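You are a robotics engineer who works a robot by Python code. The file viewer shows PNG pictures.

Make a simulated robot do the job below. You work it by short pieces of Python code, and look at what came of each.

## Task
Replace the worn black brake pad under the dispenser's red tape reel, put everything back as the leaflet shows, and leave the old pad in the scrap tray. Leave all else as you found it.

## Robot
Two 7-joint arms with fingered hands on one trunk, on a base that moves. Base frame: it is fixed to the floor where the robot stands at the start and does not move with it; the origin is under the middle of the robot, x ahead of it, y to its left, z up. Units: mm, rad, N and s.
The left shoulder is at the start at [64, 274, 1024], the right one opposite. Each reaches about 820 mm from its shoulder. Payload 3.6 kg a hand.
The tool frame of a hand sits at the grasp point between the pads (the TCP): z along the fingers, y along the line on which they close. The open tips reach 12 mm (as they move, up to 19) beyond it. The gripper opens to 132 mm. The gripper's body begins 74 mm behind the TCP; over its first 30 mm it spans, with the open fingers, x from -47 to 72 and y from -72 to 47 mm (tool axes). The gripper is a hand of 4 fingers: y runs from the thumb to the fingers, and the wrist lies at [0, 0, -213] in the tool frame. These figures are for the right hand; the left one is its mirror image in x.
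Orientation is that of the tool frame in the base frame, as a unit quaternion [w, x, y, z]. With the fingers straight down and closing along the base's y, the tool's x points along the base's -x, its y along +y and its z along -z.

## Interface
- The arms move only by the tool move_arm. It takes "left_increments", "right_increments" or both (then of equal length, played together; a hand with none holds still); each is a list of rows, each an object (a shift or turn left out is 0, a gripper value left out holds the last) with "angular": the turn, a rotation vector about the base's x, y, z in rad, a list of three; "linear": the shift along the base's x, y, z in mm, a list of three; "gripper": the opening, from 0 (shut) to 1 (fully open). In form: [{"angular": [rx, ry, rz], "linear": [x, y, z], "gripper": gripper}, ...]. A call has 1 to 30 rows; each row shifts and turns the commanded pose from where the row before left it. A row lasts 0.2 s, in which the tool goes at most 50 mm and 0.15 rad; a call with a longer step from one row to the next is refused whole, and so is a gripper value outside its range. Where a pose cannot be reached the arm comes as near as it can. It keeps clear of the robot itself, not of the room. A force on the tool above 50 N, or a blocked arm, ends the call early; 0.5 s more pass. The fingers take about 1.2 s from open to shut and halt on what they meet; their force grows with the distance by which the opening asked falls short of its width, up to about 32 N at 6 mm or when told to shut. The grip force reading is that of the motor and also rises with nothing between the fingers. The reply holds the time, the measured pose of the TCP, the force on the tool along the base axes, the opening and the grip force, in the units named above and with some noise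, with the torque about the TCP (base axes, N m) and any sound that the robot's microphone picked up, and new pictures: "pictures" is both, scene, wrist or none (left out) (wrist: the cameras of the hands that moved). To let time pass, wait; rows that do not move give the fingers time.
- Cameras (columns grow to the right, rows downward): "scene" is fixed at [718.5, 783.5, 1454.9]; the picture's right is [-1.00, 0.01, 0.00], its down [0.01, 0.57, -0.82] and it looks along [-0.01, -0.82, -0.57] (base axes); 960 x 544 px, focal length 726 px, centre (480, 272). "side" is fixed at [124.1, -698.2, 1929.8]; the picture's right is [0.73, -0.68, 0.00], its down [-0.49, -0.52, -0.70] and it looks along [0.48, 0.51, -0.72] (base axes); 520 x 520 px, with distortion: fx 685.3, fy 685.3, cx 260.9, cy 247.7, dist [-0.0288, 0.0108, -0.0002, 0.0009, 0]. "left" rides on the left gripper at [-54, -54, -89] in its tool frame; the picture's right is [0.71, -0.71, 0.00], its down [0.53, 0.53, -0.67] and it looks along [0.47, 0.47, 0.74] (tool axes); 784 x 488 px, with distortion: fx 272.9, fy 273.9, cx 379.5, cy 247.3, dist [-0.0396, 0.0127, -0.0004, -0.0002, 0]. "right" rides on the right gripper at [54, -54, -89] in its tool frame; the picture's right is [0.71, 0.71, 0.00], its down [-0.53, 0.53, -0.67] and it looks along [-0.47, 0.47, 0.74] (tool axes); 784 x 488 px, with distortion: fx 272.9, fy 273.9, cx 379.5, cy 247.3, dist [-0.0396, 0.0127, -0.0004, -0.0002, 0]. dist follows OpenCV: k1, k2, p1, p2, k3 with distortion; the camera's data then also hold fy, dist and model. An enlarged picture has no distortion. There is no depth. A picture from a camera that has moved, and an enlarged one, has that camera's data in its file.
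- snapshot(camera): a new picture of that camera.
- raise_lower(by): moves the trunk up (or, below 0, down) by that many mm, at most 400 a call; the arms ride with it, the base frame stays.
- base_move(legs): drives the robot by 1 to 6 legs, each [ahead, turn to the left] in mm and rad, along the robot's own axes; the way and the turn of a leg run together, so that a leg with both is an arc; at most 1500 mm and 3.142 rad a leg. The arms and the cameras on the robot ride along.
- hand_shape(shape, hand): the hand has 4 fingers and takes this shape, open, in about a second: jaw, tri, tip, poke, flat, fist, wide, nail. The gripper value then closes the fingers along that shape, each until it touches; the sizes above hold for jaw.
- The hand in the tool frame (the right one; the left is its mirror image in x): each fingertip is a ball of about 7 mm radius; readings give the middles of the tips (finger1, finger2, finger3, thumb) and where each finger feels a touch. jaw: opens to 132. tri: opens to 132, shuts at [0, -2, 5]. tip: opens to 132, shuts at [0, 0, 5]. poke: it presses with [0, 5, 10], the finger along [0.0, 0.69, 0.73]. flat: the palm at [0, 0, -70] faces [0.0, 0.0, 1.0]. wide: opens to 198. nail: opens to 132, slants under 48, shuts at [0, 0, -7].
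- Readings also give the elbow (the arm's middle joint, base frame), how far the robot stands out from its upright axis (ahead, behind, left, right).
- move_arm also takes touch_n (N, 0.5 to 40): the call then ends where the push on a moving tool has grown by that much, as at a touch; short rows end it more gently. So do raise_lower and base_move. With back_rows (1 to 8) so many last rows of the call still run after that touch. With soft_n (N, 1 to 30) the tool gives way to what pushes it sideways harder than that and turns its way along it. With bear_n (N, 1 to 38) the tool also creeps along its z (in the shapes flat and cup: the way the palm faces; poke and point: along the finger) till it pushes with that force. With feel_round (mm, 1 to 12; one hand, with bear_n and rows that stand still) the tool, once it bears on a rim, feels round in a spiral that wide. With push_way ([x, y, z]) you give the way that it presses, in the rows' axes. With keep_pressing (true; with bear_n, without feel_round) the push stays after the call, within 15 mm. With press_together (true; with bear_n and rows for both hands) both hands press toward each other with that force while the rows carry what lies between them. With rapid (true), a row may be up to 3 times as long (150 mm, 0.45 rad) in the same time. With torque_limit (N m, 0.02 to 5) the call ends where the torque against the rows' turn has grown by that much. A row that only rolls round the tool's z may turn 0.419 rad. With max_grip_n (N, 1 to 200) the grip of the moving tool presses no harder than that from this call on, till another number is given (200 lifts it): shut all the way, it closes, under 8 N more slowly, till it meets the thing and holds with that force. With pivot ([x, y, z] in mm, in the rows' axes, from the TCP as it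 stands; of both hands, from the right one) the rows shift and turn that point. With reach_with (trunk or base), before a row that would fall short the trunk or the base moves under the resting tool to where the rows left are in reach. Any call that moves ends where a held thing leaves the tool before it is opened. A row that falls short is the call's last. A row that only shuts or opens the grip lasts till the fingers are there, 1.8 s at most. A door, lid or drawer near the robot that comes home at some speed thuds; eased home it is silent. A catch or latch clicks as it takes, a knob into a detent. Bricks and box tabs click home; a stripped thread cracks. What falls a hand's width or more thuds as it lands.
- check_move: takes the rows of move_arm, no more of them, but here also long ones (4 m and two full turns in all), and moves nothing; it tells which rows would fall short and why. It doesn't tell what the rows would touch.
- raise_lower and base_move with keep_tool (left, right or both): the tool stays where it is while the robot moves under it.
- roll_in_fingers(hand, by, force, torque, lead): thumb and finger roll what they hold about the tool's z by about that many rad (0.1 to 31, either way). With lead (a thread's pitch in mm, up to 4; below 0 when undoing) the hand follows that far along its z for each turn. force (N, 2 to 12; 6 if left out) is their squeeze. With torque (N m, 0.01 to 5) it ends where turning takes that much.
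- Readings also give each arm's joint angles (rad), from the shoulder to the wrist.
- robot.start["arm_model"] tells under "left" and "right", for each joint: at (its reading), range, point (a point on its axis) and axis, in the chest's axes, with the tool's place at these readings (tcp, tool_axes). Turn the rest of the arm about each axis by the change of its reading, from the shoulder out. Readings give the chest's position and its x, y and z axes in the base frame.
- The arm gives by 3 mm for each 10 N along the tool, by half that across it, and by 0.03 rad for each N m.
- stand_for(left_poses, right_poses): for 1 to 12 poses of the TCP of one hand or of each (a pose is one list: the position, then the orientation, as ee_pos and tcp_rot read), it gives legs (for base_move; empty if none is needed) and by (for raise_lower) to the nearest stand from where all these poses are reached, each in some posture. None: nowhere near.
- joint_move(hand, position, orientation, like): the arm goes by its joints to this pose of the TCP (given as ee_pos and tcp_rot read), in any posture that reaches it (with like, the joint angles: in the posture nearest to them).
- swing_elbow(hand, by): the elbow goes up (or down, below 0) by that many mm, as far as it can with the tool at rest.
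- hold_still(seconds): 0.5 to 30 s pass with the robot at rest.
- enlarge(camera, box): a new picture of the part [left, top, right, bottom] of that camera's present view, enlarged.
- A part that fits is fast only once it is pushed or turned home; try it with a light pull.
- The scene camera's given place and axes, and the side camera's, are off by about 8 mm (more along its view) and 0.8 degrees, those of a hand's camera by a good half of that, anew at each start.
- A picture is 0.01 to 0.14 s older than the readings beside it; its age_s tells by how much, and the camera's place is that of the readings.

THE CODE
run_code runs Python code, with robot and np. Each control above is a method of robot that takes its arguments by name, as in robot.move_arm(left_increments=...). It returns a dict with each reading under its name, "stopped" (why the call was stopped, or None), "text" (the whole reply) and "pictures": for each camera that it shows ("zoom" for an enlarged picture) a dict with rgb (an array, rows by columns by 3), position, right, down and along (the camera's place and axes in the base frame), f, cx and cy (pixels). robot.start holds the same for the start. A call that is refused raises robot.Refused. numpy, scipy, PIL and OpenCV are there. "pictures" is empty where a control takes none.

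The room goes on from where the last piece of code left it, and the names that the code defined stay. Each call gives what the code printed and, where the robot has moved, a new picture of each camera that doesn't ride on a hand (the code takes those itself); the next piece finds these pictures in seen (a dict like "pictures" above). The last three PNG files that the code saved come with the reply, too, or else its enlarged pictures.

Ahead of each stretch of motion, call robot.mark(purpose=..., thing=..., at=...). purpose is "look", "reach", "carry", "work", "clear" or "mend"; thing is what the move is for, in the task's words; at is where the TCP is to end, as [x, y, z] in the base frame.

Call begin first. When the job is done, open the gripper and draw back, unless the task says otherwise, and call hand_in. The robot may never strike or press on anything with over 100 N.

Request:
begin()

```text
The code runs in /workdir/runs/start0.
clock: 0.0
left_ee_pos: [462.2, 184.8, 1108.8]
left_tcp_rot: [-0.001, 0.0, 1.0, 0.0]
left_force: [-0.1, 0.9, 0.0]
left_torque: [-0.02, 0.03, 0.03]
left_finger_gap: 131.8
left_grip_force: 0.1
left_shape: jaw
left_fingertips: [[-73.7, 0.1, 4.8], [0.2, 72.6, 5.0], [72.7, -0.2, 5.4], [-0.2, -73.2, 4.7]]
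left_joint angles: [2.128, 0.944, -1.196, 1.351, -1.093, 2.011, -0.552]
left_elbow: [307.0, 386.5, 1192.7]
right_ee_pos: [385.9, -163.4, 1134.1]
right_tcp_rot: [0.0, -0.001, 1.0, 0.0]
right_force: [0.7, -0.4, 0.3]
right_torque: [0.02, -0.02, 0.04]
right_finger_gap: 131.6
right_grip_force: 0.1
right_shape: jaw
right_fingertips: [[72.0, 0.6, 4.8], [-0.1, 72.6, 5.0], [-72.2, -0.5, 4.5], [-0.2, -72.9, 4.8]]
right_joint angles: [2.21, 1.0, -1.14, 1.559, -0.922, 2.011, 2.827]
right_elbow: [285.5, -397.9, 1210.0]
trunk travel left (down, up): [-275.0, 401.0]
robot x, y, heading: [2.5, 2.3, -0.002]
stands out: [542.0, 252.0, 457.0, 467.0]
chest position: [25.6, -0.1, 998.6]
chest axes: [[0.9932, 0.0, -0.1161], [0.0, 1.0, 0.0], [0.1161, 0.0, 0.9932]]
at 0 s; pictures: scene, side
```

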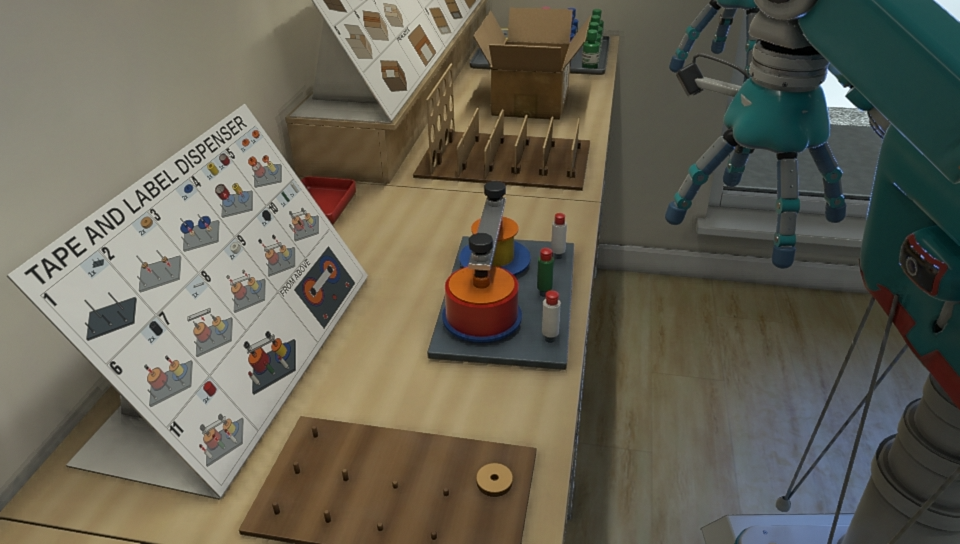

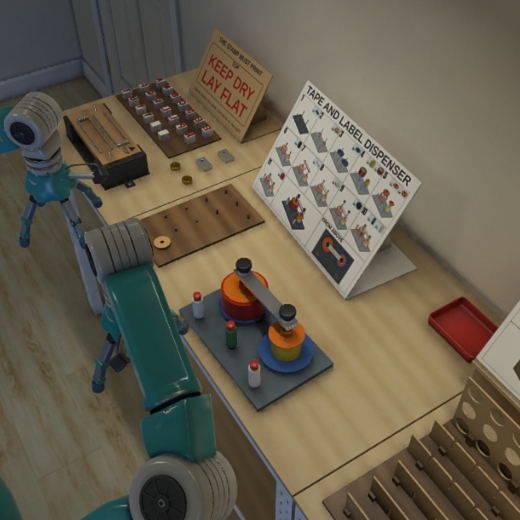

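```python
from PIL import Image
def save(p,name,scale=1):
    im=Image.fromarray(p['rgb'])
    if scale!=1: im=im.resize((int(im.width*scale),int(im.height*scale)),Image.LANCZOS)
    im.save(name)
def zoom(cam,box,name=None):
    r=robot.enlarge(camera=cam,box=box)
    p=r['pictures']['zoom']
    if name: save(p,name)
    return p
p=zoom('scene',[0,90,380,500],'a.png'); print(p['rgb'].shape,{k:v for k,v in p.items() if k!='rgb'})
p=zoom('side',[245,75,430,305],'b.png')
p=zoom('scene',[410,170,600,380],'c.png')
print(robot.start.keys())
```

```text
(544, 960, 3) {'position': array([ 718.5,  783.5, 1454.9]), 'right': array([-1.    ,  0.0099,  0.    ]), 'down': array([ 0.0056,  0.5669, -0.8238]), 'along': array([-0.0081, -0.8238, -0.5669]), 'f': 963.0, 'cx': 636.9, 'cy': 241.5, 'age_s': 0.044}
dict_keys(['stopped', 'text', 'clock', 'left_ee_pos', 'left_tcp_rot', 'left_force', 'left_torque', 'left_finger_gap', 'left_grip_force', 'left_shape', 'left_fingertips', 'left_joint angles', 'left_elbow', 'right_ee_pos', 'right_tcp_rot', 'right_force', 'right_torque', 'right_finger_gap', 'right_grip_force', 'right_shape', 'right_fingertips', 'right_joint angles', 'right_elbow', 'trunk travel left (down, up)', 'robot x, y, heading', 'stands out', 'chest position', 'chest axes', 'pictures', 'arm_model'])
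at 0 s; pictures: a.png, b.png, c.png
```

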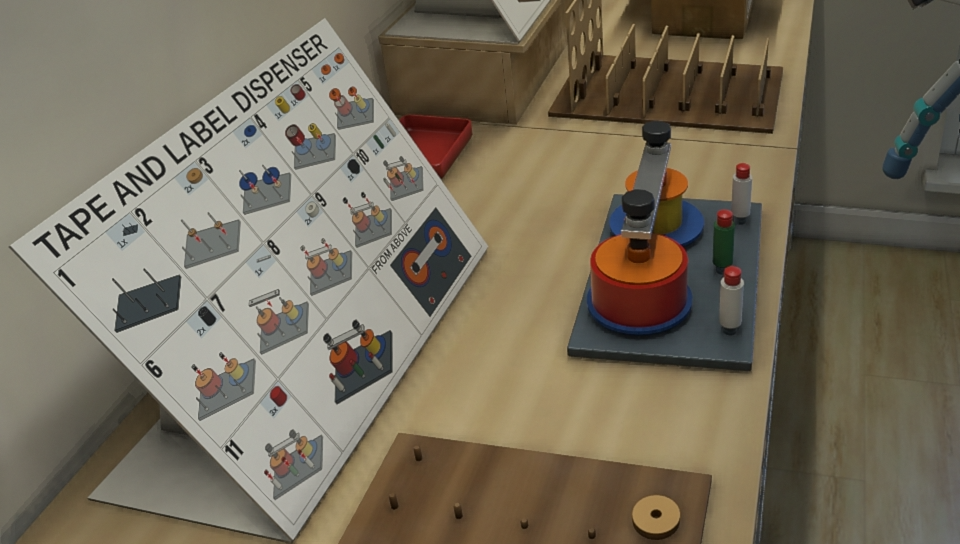

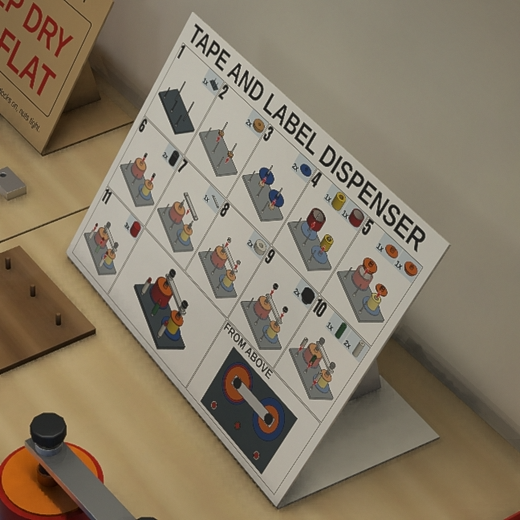

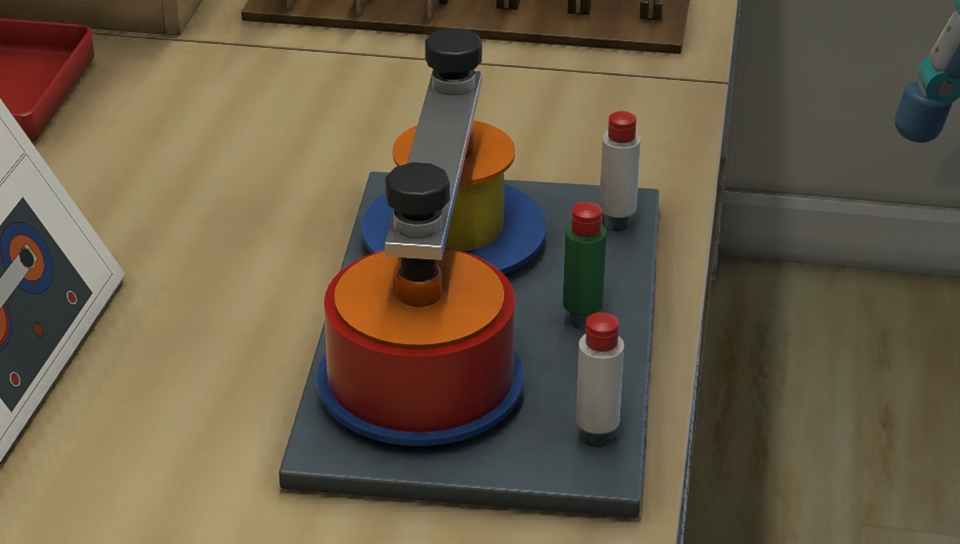

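```python
import cv2
def proj(p,X):
    X=np.atleast_2d(np.array(X,float))-p['position']
    x=X@p['right'];y=X@p['down'];z=X@p['along']
    x=x/z;y=y/z
    if 'dist' in p:
        k1,k2,p1,p2,k3=p['dist']; r2=x*x+y*y; s=1+k1*r2+k2*r2**2+k3*r2**3
        x,y=x*s+2*p1*x*y+p2*(r2+2*x*x), y*s+p1*(r2+2*y*y)+2*p2*x*y
    return np.stack([p['cx']+p['f']*x,p['cy']+p.get('fy',p['f'])*y],-1)
def ray(p,u,v):
    x=(u-p['cx'])/p['f']; y=(v-p['cy'])/p.get('fy',p['f'])
    if 'dist' in p:
        k1,k2,p1,p2,k3=p['dist']; x0,y0=x,y
        for i in range(20):
            r2=x*x+y*y; s=1+k1*r2+k2*r2**2+k3*r2**3
            x=(x0-(2*p1*x*y+p2*(r2+2*x*x)))/s; y=(y0-(p1*(r2+2*y*y)+2*p2*x*y))/s
    d=p['along']+x*p['right']+y*p['down']
    return np.array(p['position'],float),d/np.linalg.norm(d)
def onz(p,u,v,z):
    o,d=ray(p,u,v); return o+d*(z-o[2])/d[2]
def tri(*obs):
    A=np.zeros((3,3));b=np.zeros(3);R=[]
    for p,u,v in obs:
        o,d=ray(p,u,v);M=np.eye(3)-np.outer(d,d);A+=M;b+=M@o;R.append((o,M))
    X=np.linalg.solve(A,b)
    return X.round(1),[round(float(np.linalg.norm(M@(X-o))),1) for o,M in R]
S0=robot.start['pictures']['scene'];D0=robot.start['pictures']['side']
print({k:v for k,v in D0.items() if k!='rgb'})
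# rectify leaflet using mosaic of zooms
def rectify(cam,P0,corners,boxes,W=1800,H=1260):
    Hm=cv2.getPerspectiveTransform(np.float32([[0,0],[W,0],[W,H],[0,H]]),np.float32(corners))
    gx,gy=np.meshgrid(np.arange(W),np.arange(H))
    uv=cv2.perspectiveTransform(np.float32(np.stack([gx,gy],-1).reshape(-1,1,2)),Hm).reshape(-1,2)
    d=P0['along'][None]+((uv[:,0]-P0['cx'])/P0['f'])[:,None]*P0['right']+((uv[:,1]-P0['cy'])/P0.get('fy',P0['f']))[:,None]*P0['down']
    acc=np.zeros((H,W,3));n=np.zeros((H,W,1))
    for b in boxes:
        p=zoom(cam,b)
        q=proj(p,P0['position']+d*1000).reshape(H,W,2).astype(np.float32)
        h,w=p['rgb'].shape[:2]
        m=((q[...,0]>1)&(q[...,0]<w-2)&(q[...,1]>1)&(q[...,1]<h-2))[...,None]
        acc+=cv2.remap(p['rgb'],q[...,0],q[...,1],cv2.INTER_CUBIC)*m;n+=m
    return np.uint8(acc/np.maximum(n,1))
boxes=[[x,y,x+160,y+90] for x in (0,110,220) for y in range(95,480,65)]
im=rectify('scene',S0,[[7,275],[245,104],[368,277],[220,497]],boxes)
Image.fromarray(im).save('a.png')
boxes=[[x,y,x+86,y+86] for x in (245,295,345) for y in range(75,270,55)]
im=rectify('side',D0,[[308,80],[421,180],[346,297],[253,187]],boxes)
Image.fromarray(im).save('b.png')
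```

```text
{'position': array([ 124.1, -698.2, 1929.8]), 'right': array([ 0.7308, -0.6826,  0.    ]), 'down': array([-0.4895, -0.5241, -0.6969]), 'along': array([ 0.4757,  0.5093, -0.7172]), 'f': 685.3, 'cx': 260.9, 'cy': 247.7, 'fy': 685.3, 'dist': array([-0.0288,  0.0108, -0.0002,  0.0009,  0.    ]), 'model': 'radial', 'age_s': 0.079}
at 0 s; pictures: a.png, b.png
```

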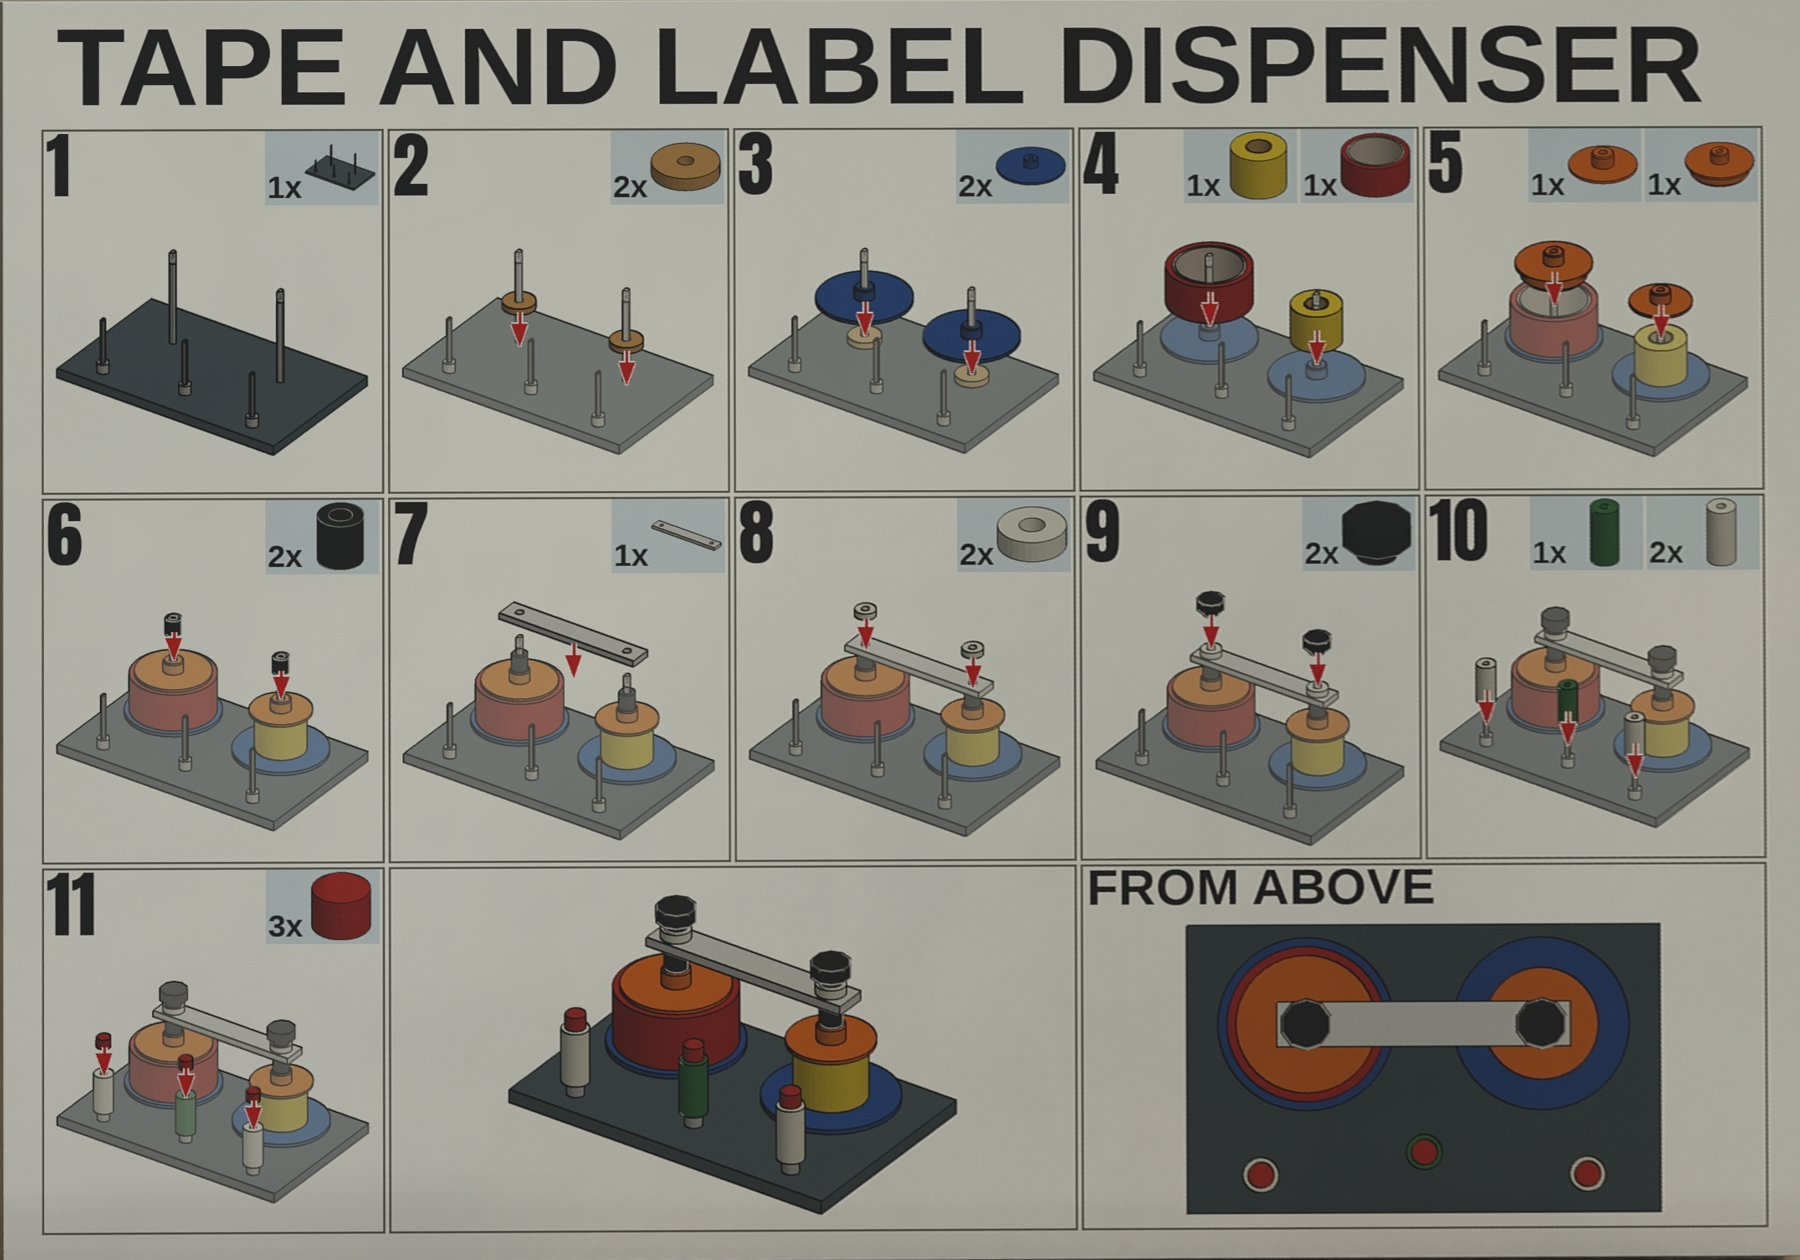

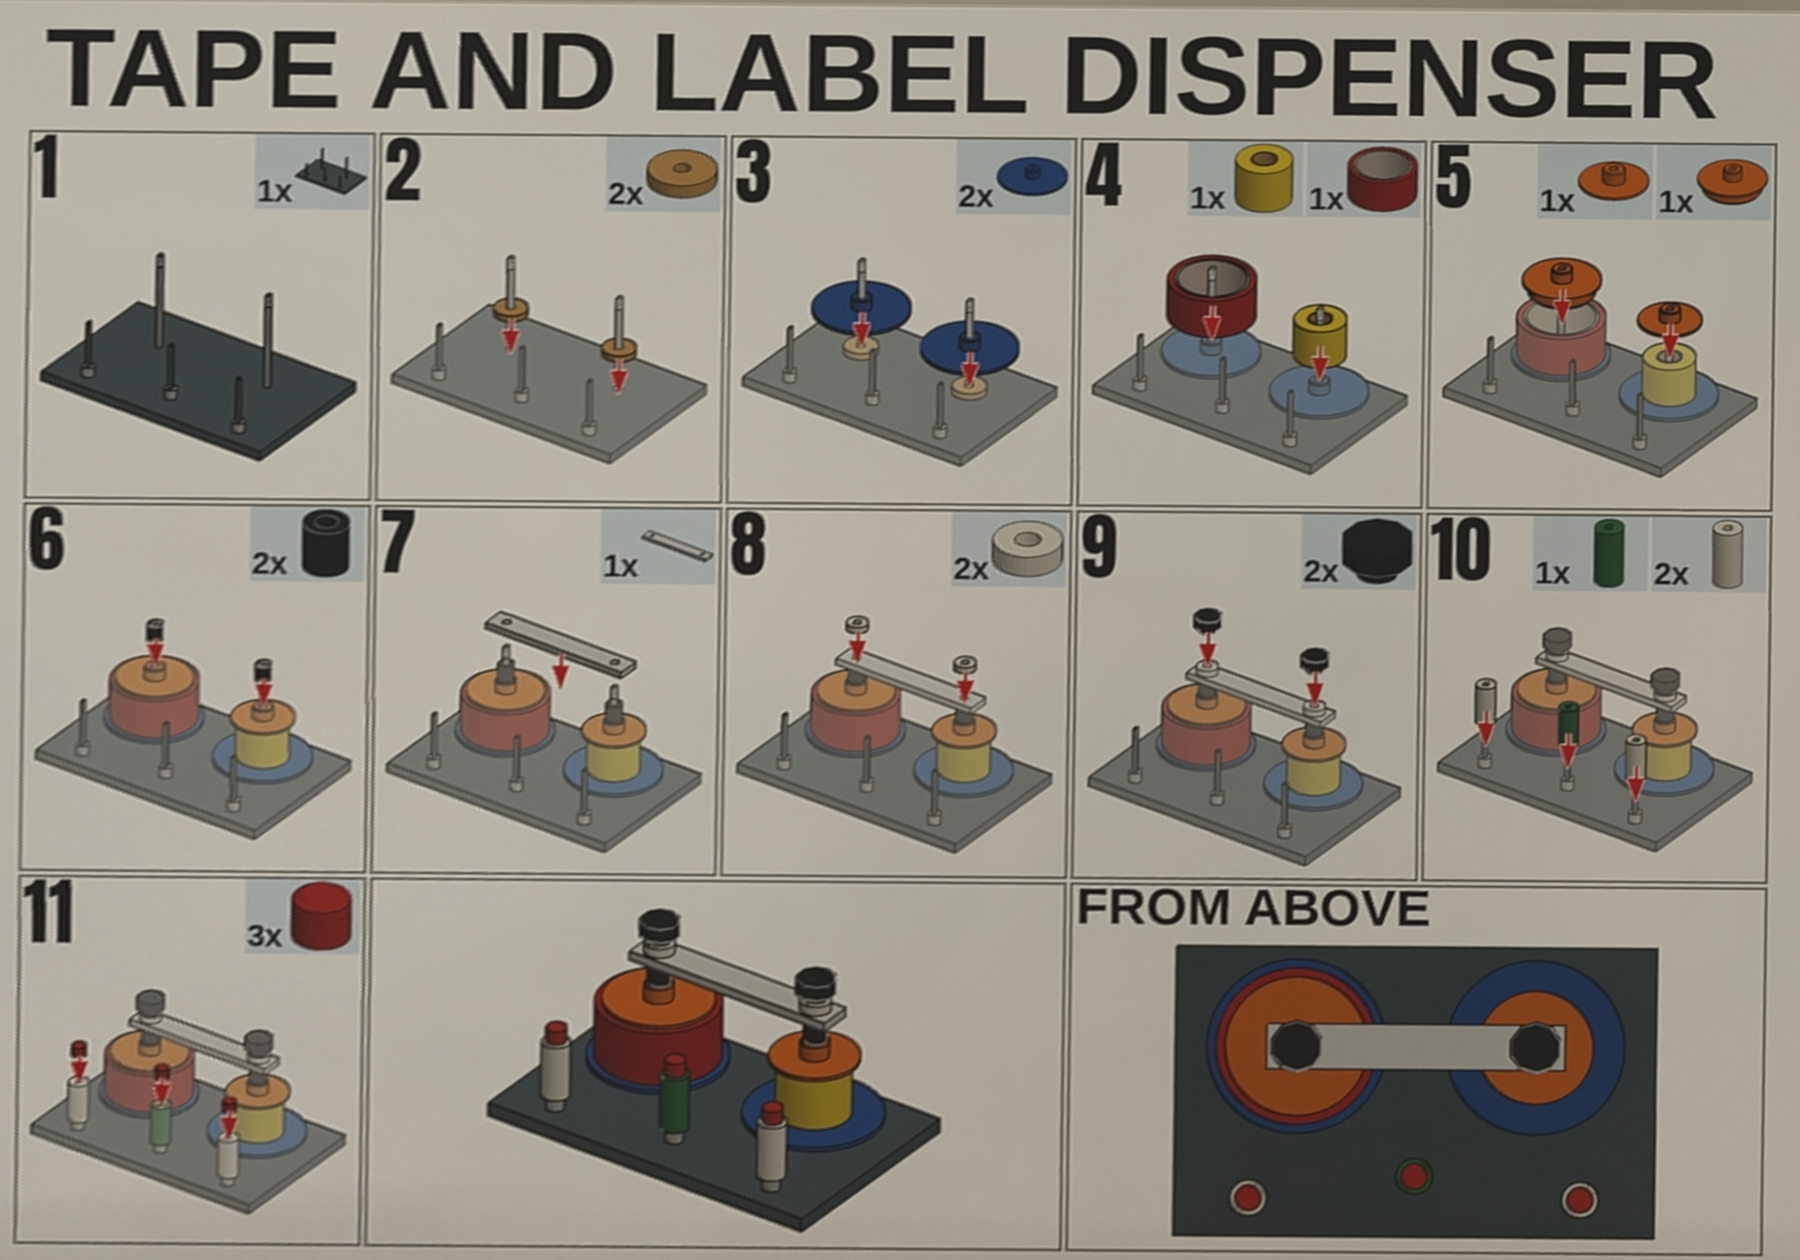

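```python
Z1=zoom('scene',[420,170,580,260],'a.png')
Z2=zoom('scene',[420,225,580,345],'b.png')
Z3=zoom('side',[205,250,325,380],None); save(Z3,'c.png',2)
for z in (Z1,Z2,Z3): print(z['f'],z['cx'],z['cy'])
```

```text
4354.8 360.0 614.0
3290.3 389.3 213.1
2737.4 243.7 -9.3
at 0 s; pictures: a.png, b.png, c.png
```

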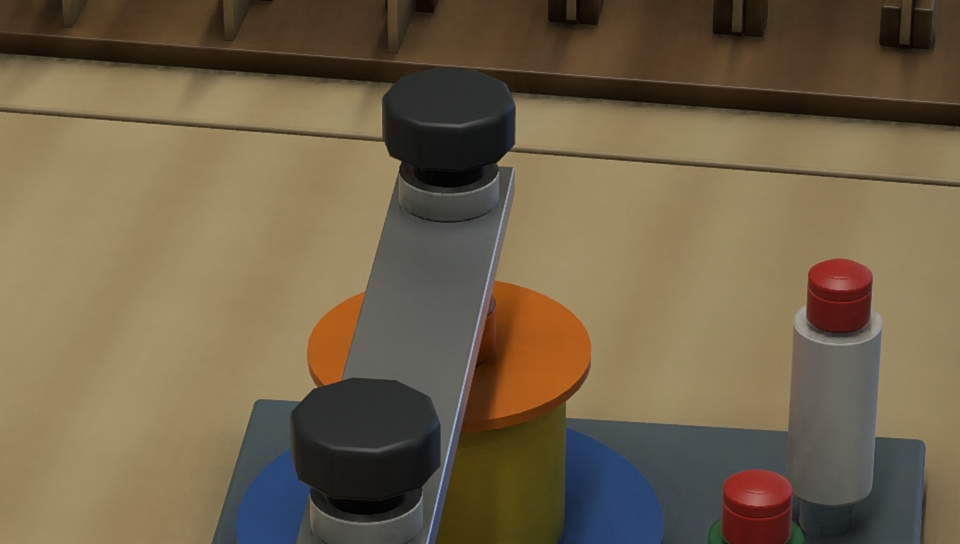

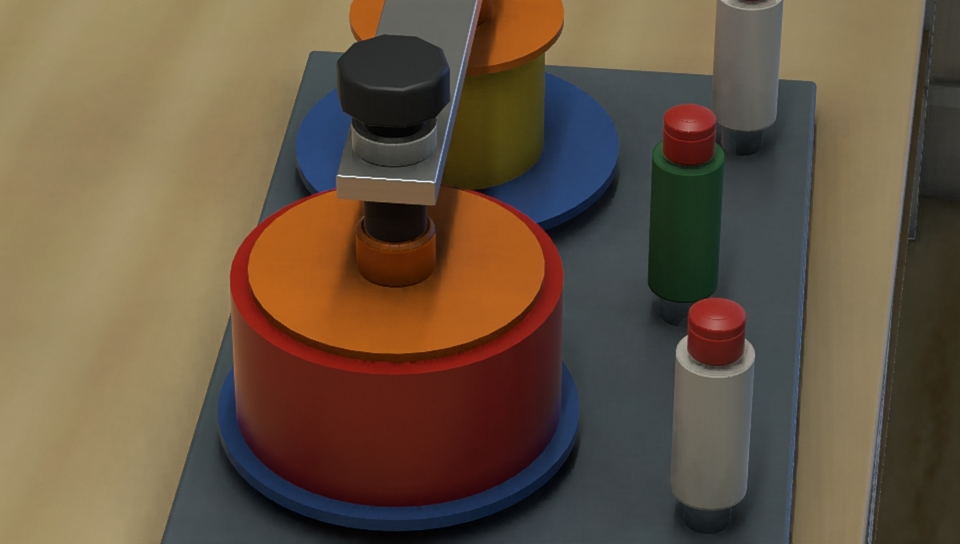

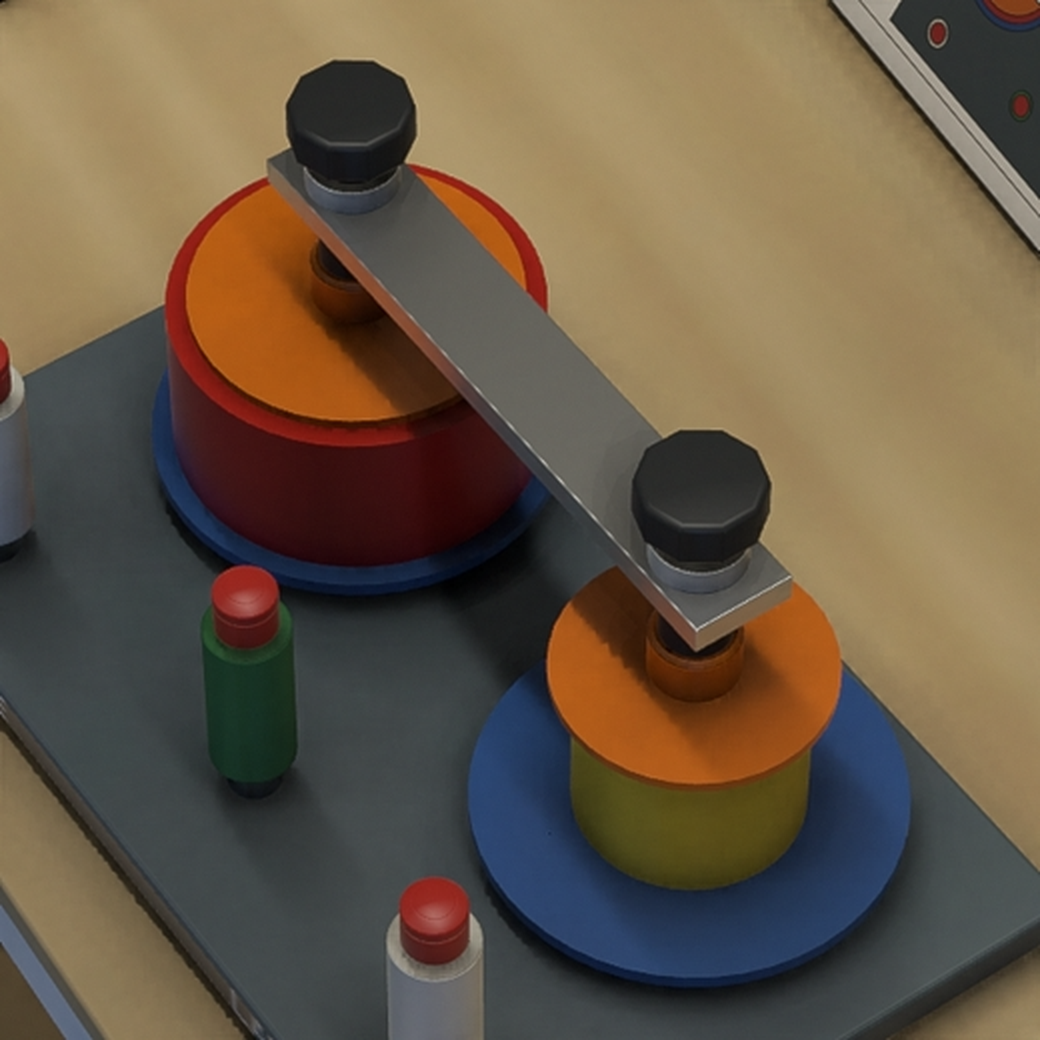

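```python
Z4=zoom('scene',[235,400,545,544],'a.png')
Z5=zoom('side',[135,165,275,275],None); save(Z5,'b.png',2)
Z6=zoom('side',[170,270,345,420],None); save(Z6,'c.png',2)
for z in (Z4,Z5,Z6): print(z['f'],z['cx'],z['cy'])
```

```text
2247.6 758.7 -298.3
2540.9 467.7 362.9
2031.8 270.3 -29.1
at 0 s; pictures: a.png, b.png, c.png
```

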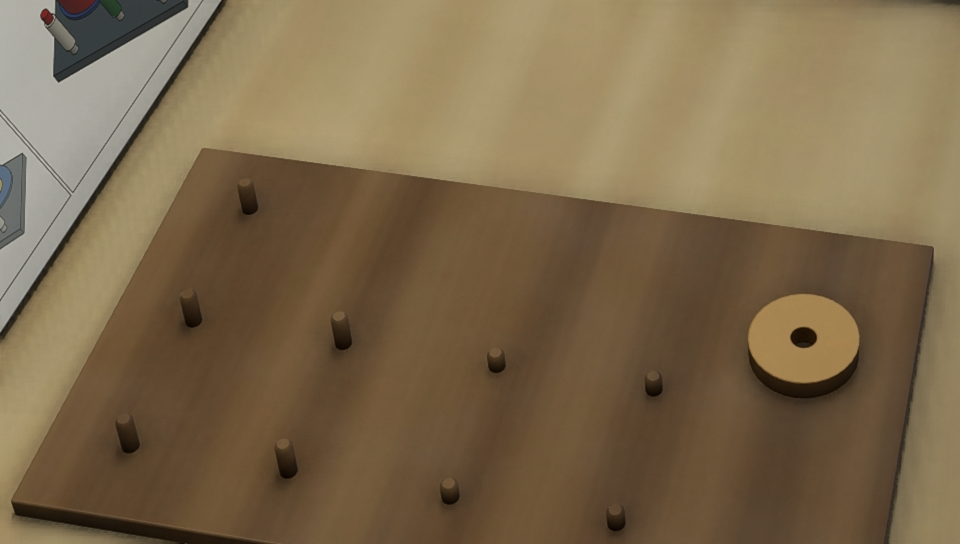

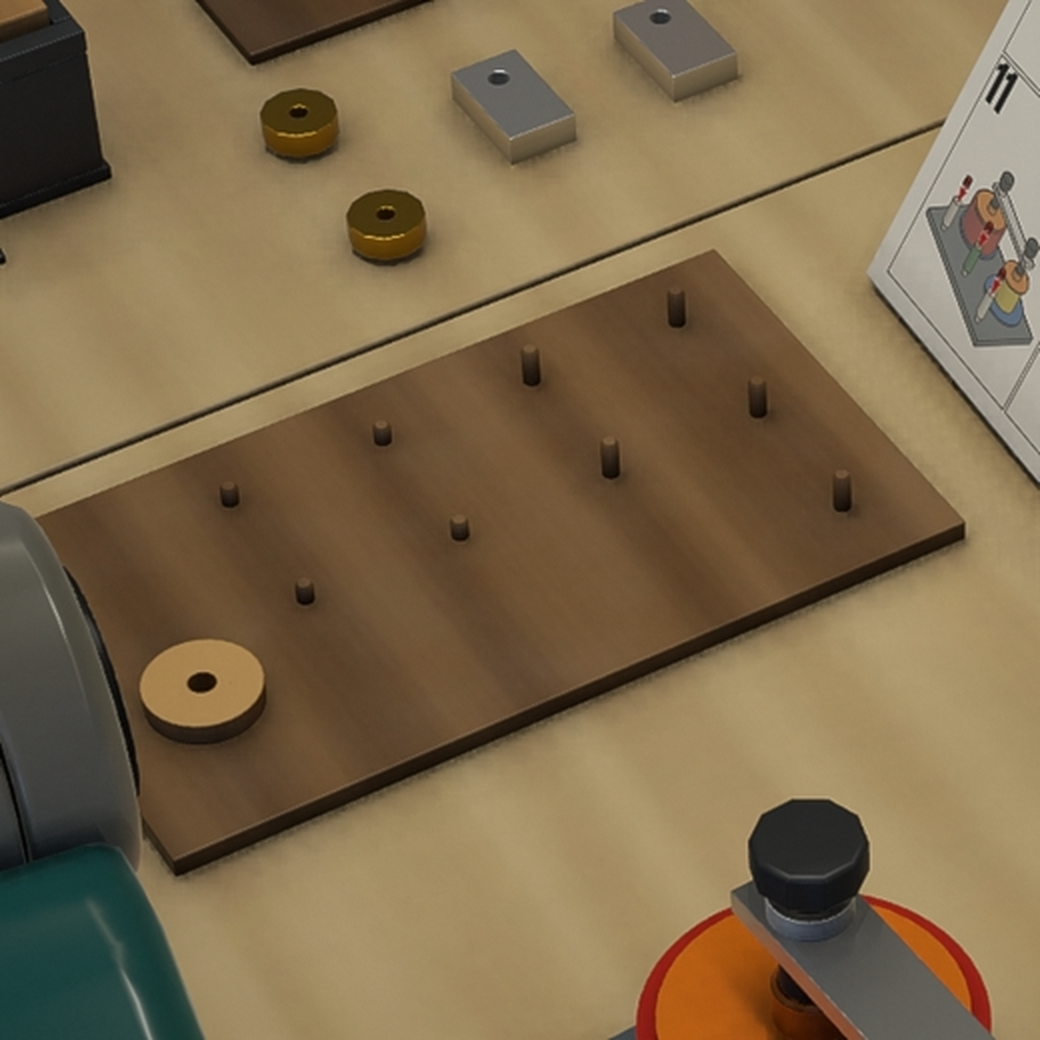

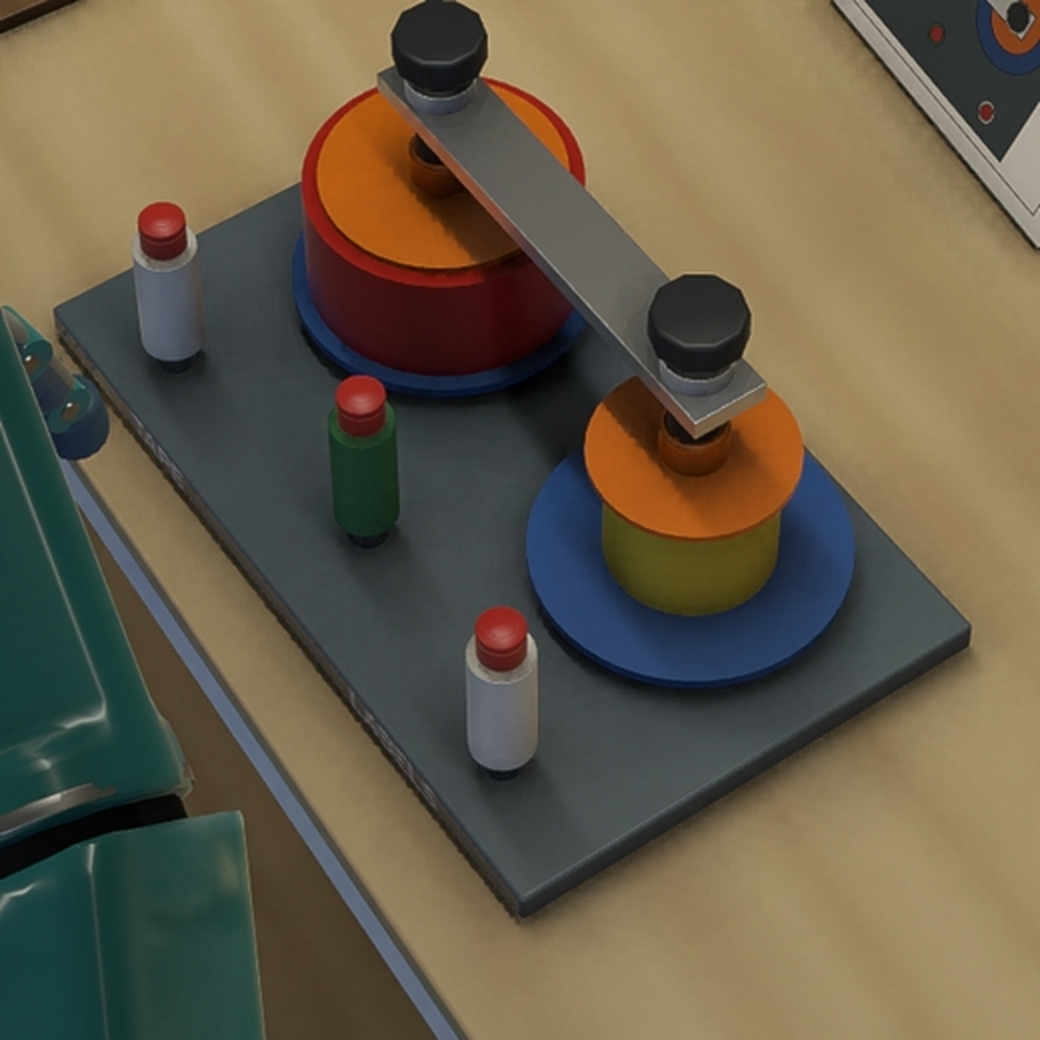

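```python
pts={
'knobR_top':[(Z2,394,62),(Z3,351/2,107/2)],
'knobY_top':[(Z1,449,97),(Z3,701/2,479/2)],
'capW1':[(Z2,717,312),(Z6,162/2,217/2)],
'capG':[(Z2,690,116),(Z3,245/2,588/2)],
'capW2':[(Z1,840,272),(Z3,434/2,903/2)],
'pad_top':[(Z4,804,337),(Z5,202/2,682/2)],
'p1':[(Z4,653,376),(Z5,304/2,584/2)],
'p2':[(Z4,615,510),(Z5,229/2,487/2)],
'p3':[(Z4,496,353),(Z5,459/2,520/2)],
'p4':[(Z4,449,484),(Z5,382/2,426/2)],
'p5':[(Z4,340,316),(Z5,610/2,442/2)],
'p6':[(Z4,284,444),(Z5,530/2,350/2)],
'p7':[(Z4,246,183),(Z5,842/2,475/2)],
'p8':[(Z4,189,294),(Z5,757/2,382/2)],
'p9':[(Z4,124,419),(Z5,676/2,293/2)],
'p1b':[(Z4,654,390),(Z5,305/2,598/2)],
'p5b':[(Z4,343,343),(Z5,611/2,472/2)],
'brd_a':[(Z4,203,149),(Z5,964/2,522/2)],
'brd_b':[(Z4,933,247),(Z5,176/2,861/2)],
'brd_c':[(Z4,13,503),(Z5,714/2,250/2)],
'plate_far_back':[(Z1,256,401),(Z6,969/2,628/2)],
'plate_far_front':[(Z1,924,441),(Z6,522/2,902/2)],
'plate_near_front':[(S0,566,362),(Z6,55/2,310/2)],
'bar_nearfront':[(Z2,435,182),(Z3,268/2,160/2)],
'bar_farfront':[(Z1,514,168),(Z3,696/2,630/2)],
'leaf_bl':[(S0,220,497),(D0,253,187)],
'leaf_br':[(S0,368,277),(D0,346,297)],
'leaf_tl':[(S0,7,275),(D0,308,80)],
'leaf_tr':[(S0,245,104),(D0,421,180)],
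}
for k,v in pts.items(): print(k,*tri(*v))
Z7=zoom('side',[420,280,520,380],None); save(Z7,'a.png',2)
Z8=zoom('scene',[280,160,380,235],'b.png')
print(robot.start['arm_model'])
```

```text
knobR_top [712.  -16.8 958.3] [3.0, 3.0]
knobY_top [ 690.8 -158.1  960.9] [3.5, 3.5]
capW1 [622.5  25.8 901. ] [5.3, 5.3]
capG [621.7 -75.  902.6] [5.3, 5.3]
capW2 [ 593.  -171.7  904.2] [5.5, 5.5]
pad_top [702.  256.1 822.1] [5.1, 5.1]
p1 [754.  270.7 819.4] [4.1, 4.1]
p2 [765.  323.6 817.8] [4.0, 4.0]
p3 [808.8 260.2 819. ] [3.3, 3.3]
p4 [819.9 312.9 817.3] [3.2, 3.2]
p5 [863.8 249.3 825.8] [2.6, 2.6]
p6 [874.8 302.2 824.2] [2.3, 2.3]
p7 [907.6 186.5 826.5] [2.1, 2.1]
p8 [918.4 238.9 825.4] [1.7, 1.7]
p9 [929.8 291.6 823.6] [1.3, 1.3]
p1b [753.9 271.3 812.8] [4.2, 4.2]
p5b [864.  250.  812.1] [2.5, 2.5]
brd_a [931.6 155.  812.3] [1.8, 1.8]
brd_b [653.6 208.2 814.7] [6.1, 6.1]
brd_c [964.7 313.1 808.3] [1.5, 1.5]
plate_far_back [ 740.8 -236.9  826.3] [4.2, 4.2]
plate_far_front [ 562.7 -211.7  828.7] [6.7, 6.7]
plate_near_front [605.2  72.2 825.1] [5.8, 5.8]
bar_nearfront [701.2   3.4 930.7] [3.7, 3.7]
bar_farfront [ 674.6 -173.2  933.4] [4.2, 4.2]
leaf_bl [998.  268.1 805.6] [1.6, 1.6]
leaf_br [ 887.4 -137.5  816.7] [6.1, 6.1]
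leaf_tl [1144.3  232.4 1072.2] [4.1, 4.1]
leaf_tr [1033.  -172.6 1080.4] [1.2, 1.2]
{'left': {'at': [2.12791, 0.94457, -1.19538, 1.35141, -1.09205, 2.01097, -0.55083], 'range': [[-1.15192, 2.96706], [-0.40143, 2.56563], [-2.56563, 2.56563], [0.03491, 2.51327], [-2.86234, 2.86234], [-2.00713, 2.00713], [-3.00197, 3.00197]], 'point': [[18.8, 214.6, 1.4], [35.9, 273.5, 30.8], [99.3, 315.6, 85.3], [255.5, 387.7, 222.9], [311.8, 335.1, 281.2], [394.3, 184.2, 374.9], [400.7, 184.2, 320.3]], 'axis': [[0.0003, -0.9553, -0.2955], [-0.5296, -0.2508, 0.8103], [-0.6779, -0.4492, -0.582], [0.6797, -0.0811, -0.729], [-0.421, 0.7707, -0.4783], [0.8462, 0.5236, 0.0989], [-0.1161, 0.0001, 0.9932]], 'slides': [False, False, False, False, False, False, False], 'tcp': [419.0, 184.2, 163.5], 'tool_axes': [[-0.9932, -0.0001, -0.1161], [-0.0001, 1.0, -0.0001], [0.1161, -0.0001, -0.9932]]}, 'right': {'at': [2.21011, 1.00007, -1.14057, 1.5591, -0.92188, 2.01097, 2.82778], 'range': [[-1.15192, 2.96706], [-0.40143, 2.56563], [-2.56563, 2.56563], [0.03491, 2.51327], [-2.86234, 2.86234], [-2.00713, 2.00713], [-3.00197, 3.00197]], 'point': [[18.8, -214.6, 1.4], [34.9, -273.1, 32.1], [92.3, -318.1, 90.8], [232.7, -397.9, 240.8], [271.4, -332.9, 300.9], [316.1, -164.4, 390.1], [322.4, -164.4, 335.5]], 'axis': [[-0.0003, -0.9553, 0.2955], [0.5974, -0.2371, -0.7661], [0.6131, -0.4807, 0.6269], [-0.7586, -0.1366, 0.6371], [0.2278, 0.8605, 0.4557], [-0.9448, 0.3085, -0.1102], [0.1159, 0.0001, -0.9933]], 'slides': [False, False, False, False, False, False, False], 'tcp': [340.7, -164.3, 178.7], 'tool_axes': [[-0.9933, -0.0002, -0.1159], [-0.0002, 1.0, 0.0001], [0.1159, 0.0001, -0.9933]]}}
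at 0 s; pictures: a.png, b.png
```

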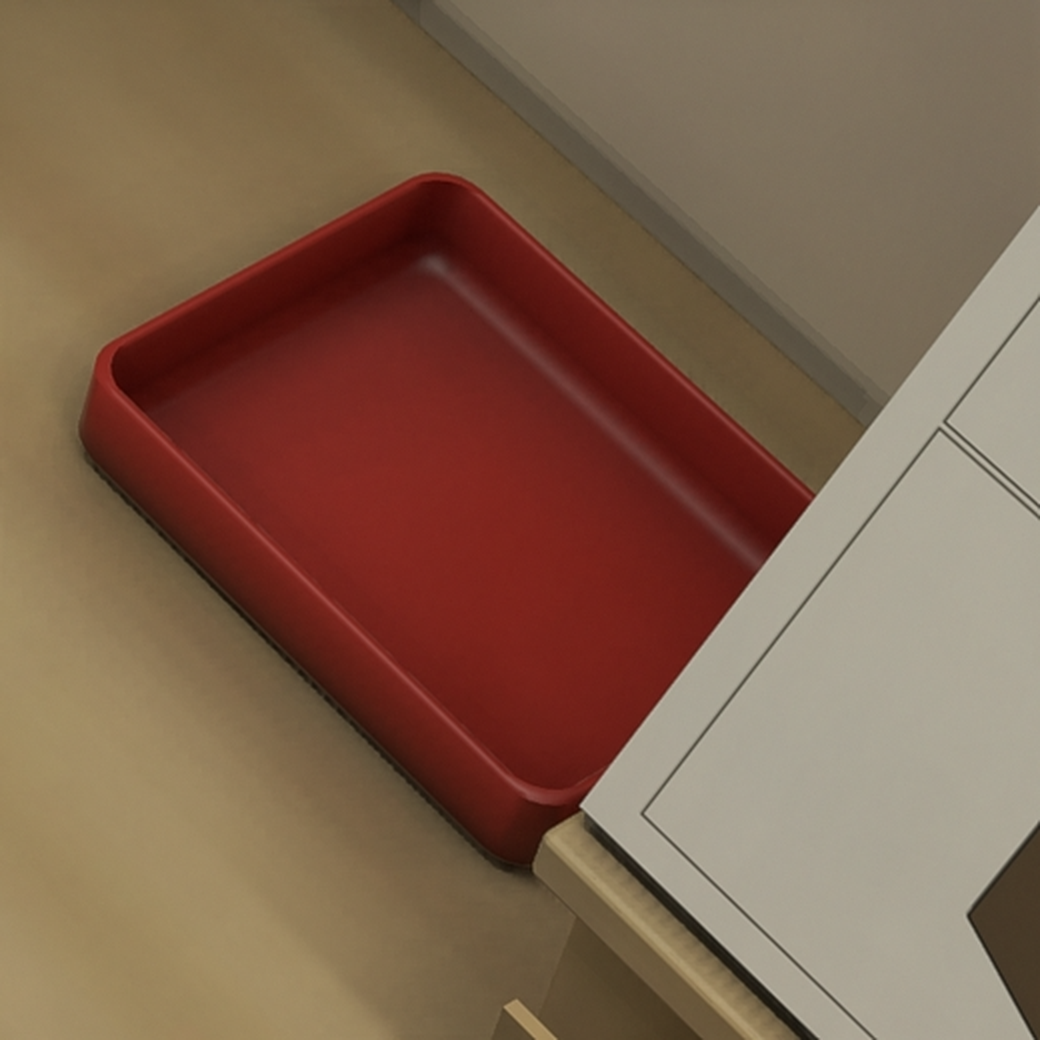

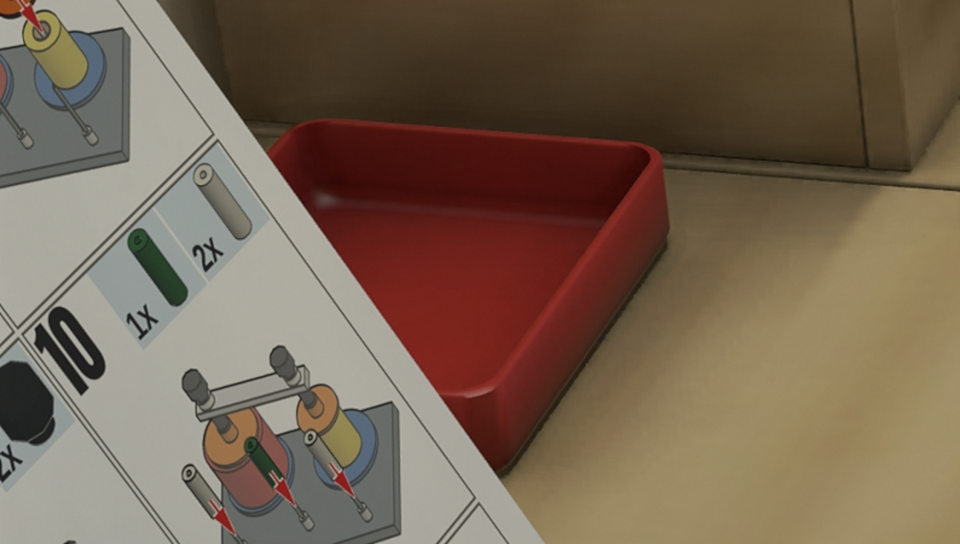

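```python
R0=robot.snapshot(camera='right')['pictures']['right']; save(R0,'a.png',1.5)
L0=robot.snapshot(camera='left')['pictures']['left']; save(L0,'b.png',1.5)
print({k:v for k,v in R0.items() if k!='rgb'})
print(tri((Z8,650,147),(Z7,540/2,797/2)),tri((Z8,480,393),(Z7,103/2,365/2)))
for u,v in [(103,365),(440,176),(540,797)]: print(onz(Z7,u/2,v/2,840))
```

```text
{'position': array([ 332. , -218.3, 1222.3]), 'right': array([-7.062e-01,  7.080e-01,  1.000e-04]), 'down': array([0.5272, 0.5258, 0.6675]), 'along': array([ 0.4725,  0.4715, -0.7446]), 'f': 272.9, 'cx': 379.5, 'cy': 247.3, 'fy': 273.9, 'dist': array([-0.0396,  0.0127, -0.0004, -0.0002,  0.    ]), 'model': 'radial', 'age_s': 0.023}
(array([ 941.8, -415.3,  838.3]), [2.6, 2.6]) (array([ 966.5, -296.1,  835.6]), [3.1, 3.1])
[ 967.01076152 -297.49062431  840.        ]
[1055.5572301  -314.07814256  840.        ]
[ 943.75706442 -415.73134685  840.        ]
at 0 s; pictures: a.png, b.png
```

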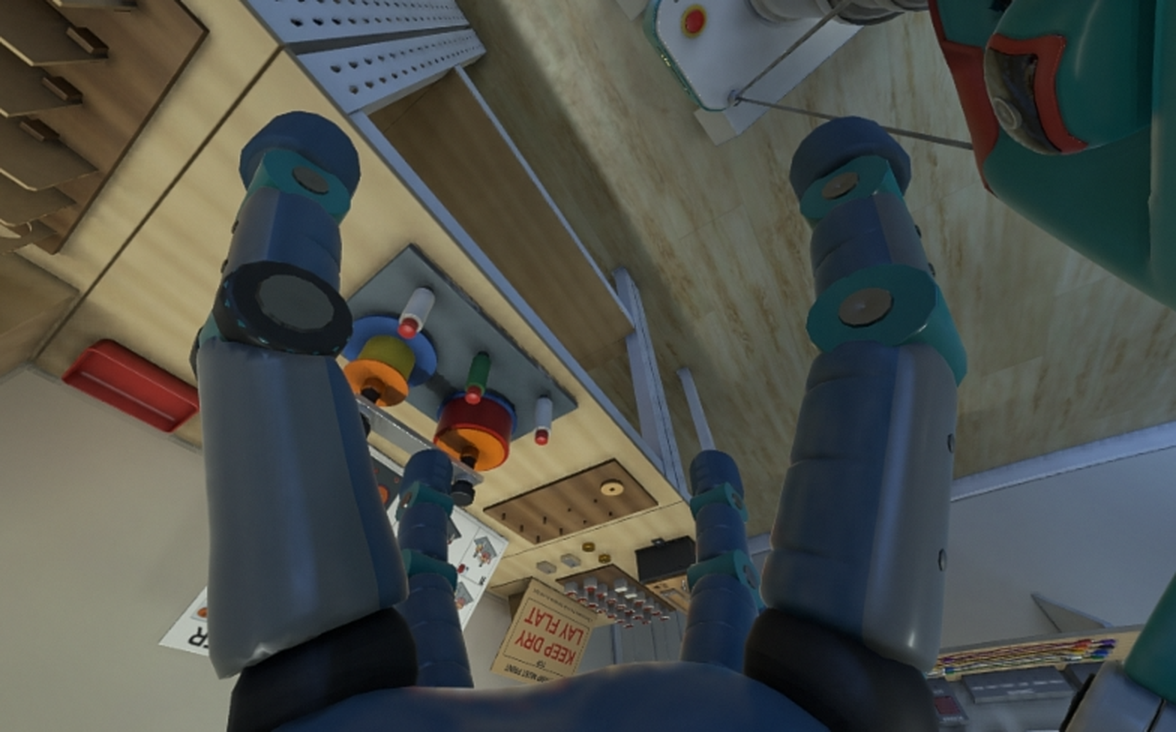

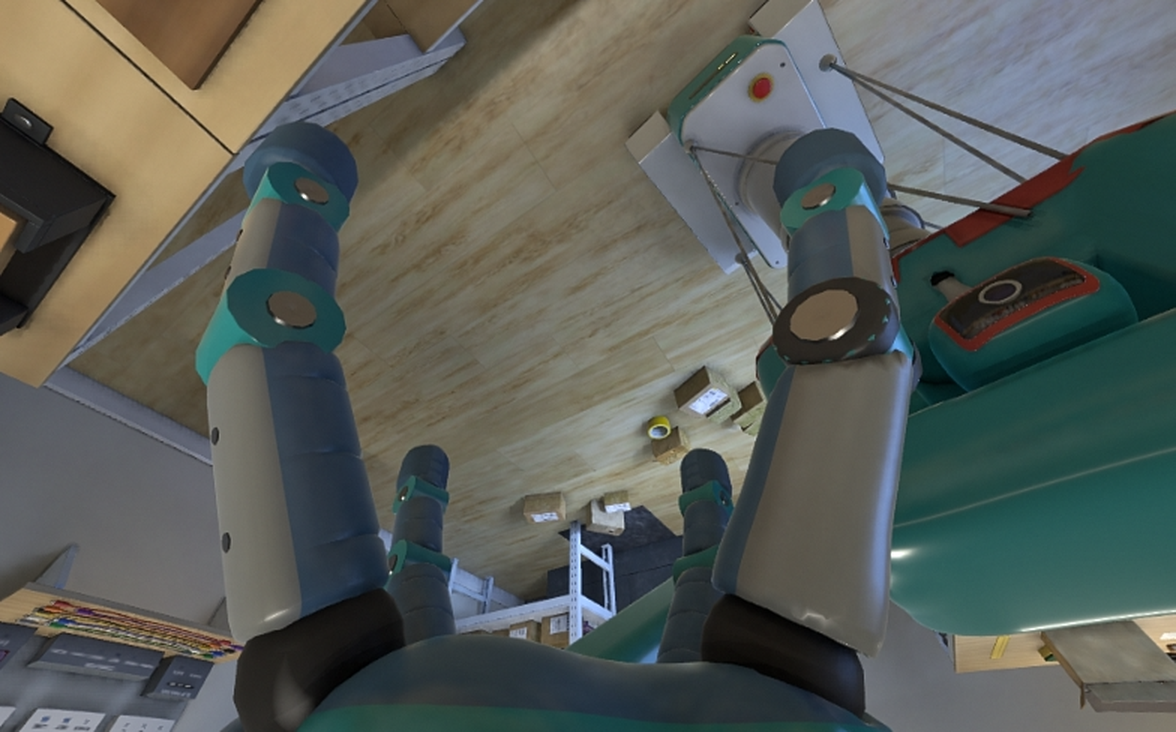

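```python
from scipy.spatial.transform import Rotation as Rot
def Rdown(yaw):  # fingers down, yaw about base z
    return Rot.from_rotvec([0,0,yaw])*Rot.from_rotvec([0,np.pi,0])
def q_of(R):
    x,y,z,w=R.as_quat(); return [float(w),float(x),float(y),float(z)]
def R_of(q): return Rot.from_quat([q[1],q[2],q[3],q[0]])
def pose(p,yaw=0): return [float(a) for a in p]+q_of(Rdown(yaw))
ZR=zoom('right',[180,0,620,330],'a.png')
for u,v in [(735,97),(672,80),(655,8),(715,143),(683,370),(620,270)]: print(u,v,onz(R0,u/1.5,v/1.5,0).round(),onz(R0,u/1.5,v/1.5,200).round())
print('bench edge',[onz(R0,u/1.5,v/1.5,808).round() for u,v in [(280,48),(440,240),(690,500)]])
for nm,l,r in [('right only',None,[pose([712,-17,1020]),pose([712,-17,830]),pose([691,-158,1000]),pose([702,256,820]),pose([650,-300,815]),pose([850,-250,815])]),
   ('right+tray',None,[pose([712,-17,1020]),pose([712,-17,830]),pose([691,-158,1000]),pose([650,-300,815]),pose([995,-345,820])]),
   ('left',[pose([712,-17,1020]),pose([712,-17,830]),pose([691,-158,1000]),pose([702,256,820]),pose([930,292,820])],None)]:
    kw={}
    if l: kw['left_poses']=l
    if r: kw['right_poses']=r
    print(nm,robot.stand_for(**kw)['text'])
```

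```text
735 97 [151. 196.   0.] [180. 129. 200.]
672 80 [244.  54.   0.] [258.  10. 200.]
655 8 [190. -84.   0.] [ 214. -106.  200.]
715 143 [245. 252.   0.] [259. 175. 200.]
683 370 [782. 875.   0.] [708. 697. 200.]
620 270 [675. 360.   0.] [619. 265. 200.]
bench edge [array([ 513., -369.,  808.]), array([ 560., -185.,  808.]), array([666., 441., 808.])]
right only legs: [[0.0, 0.38], [403.9, 0.0], [0.0, -0.38]]
by: 0.0
right+tray legs: [[375.0, 0.0]]
by: -100.0
left legs: [[300.0, 0.0], [0.0, -0.524]]
by: 0.0
at 0 s; pictures: scene, side, a.png
```

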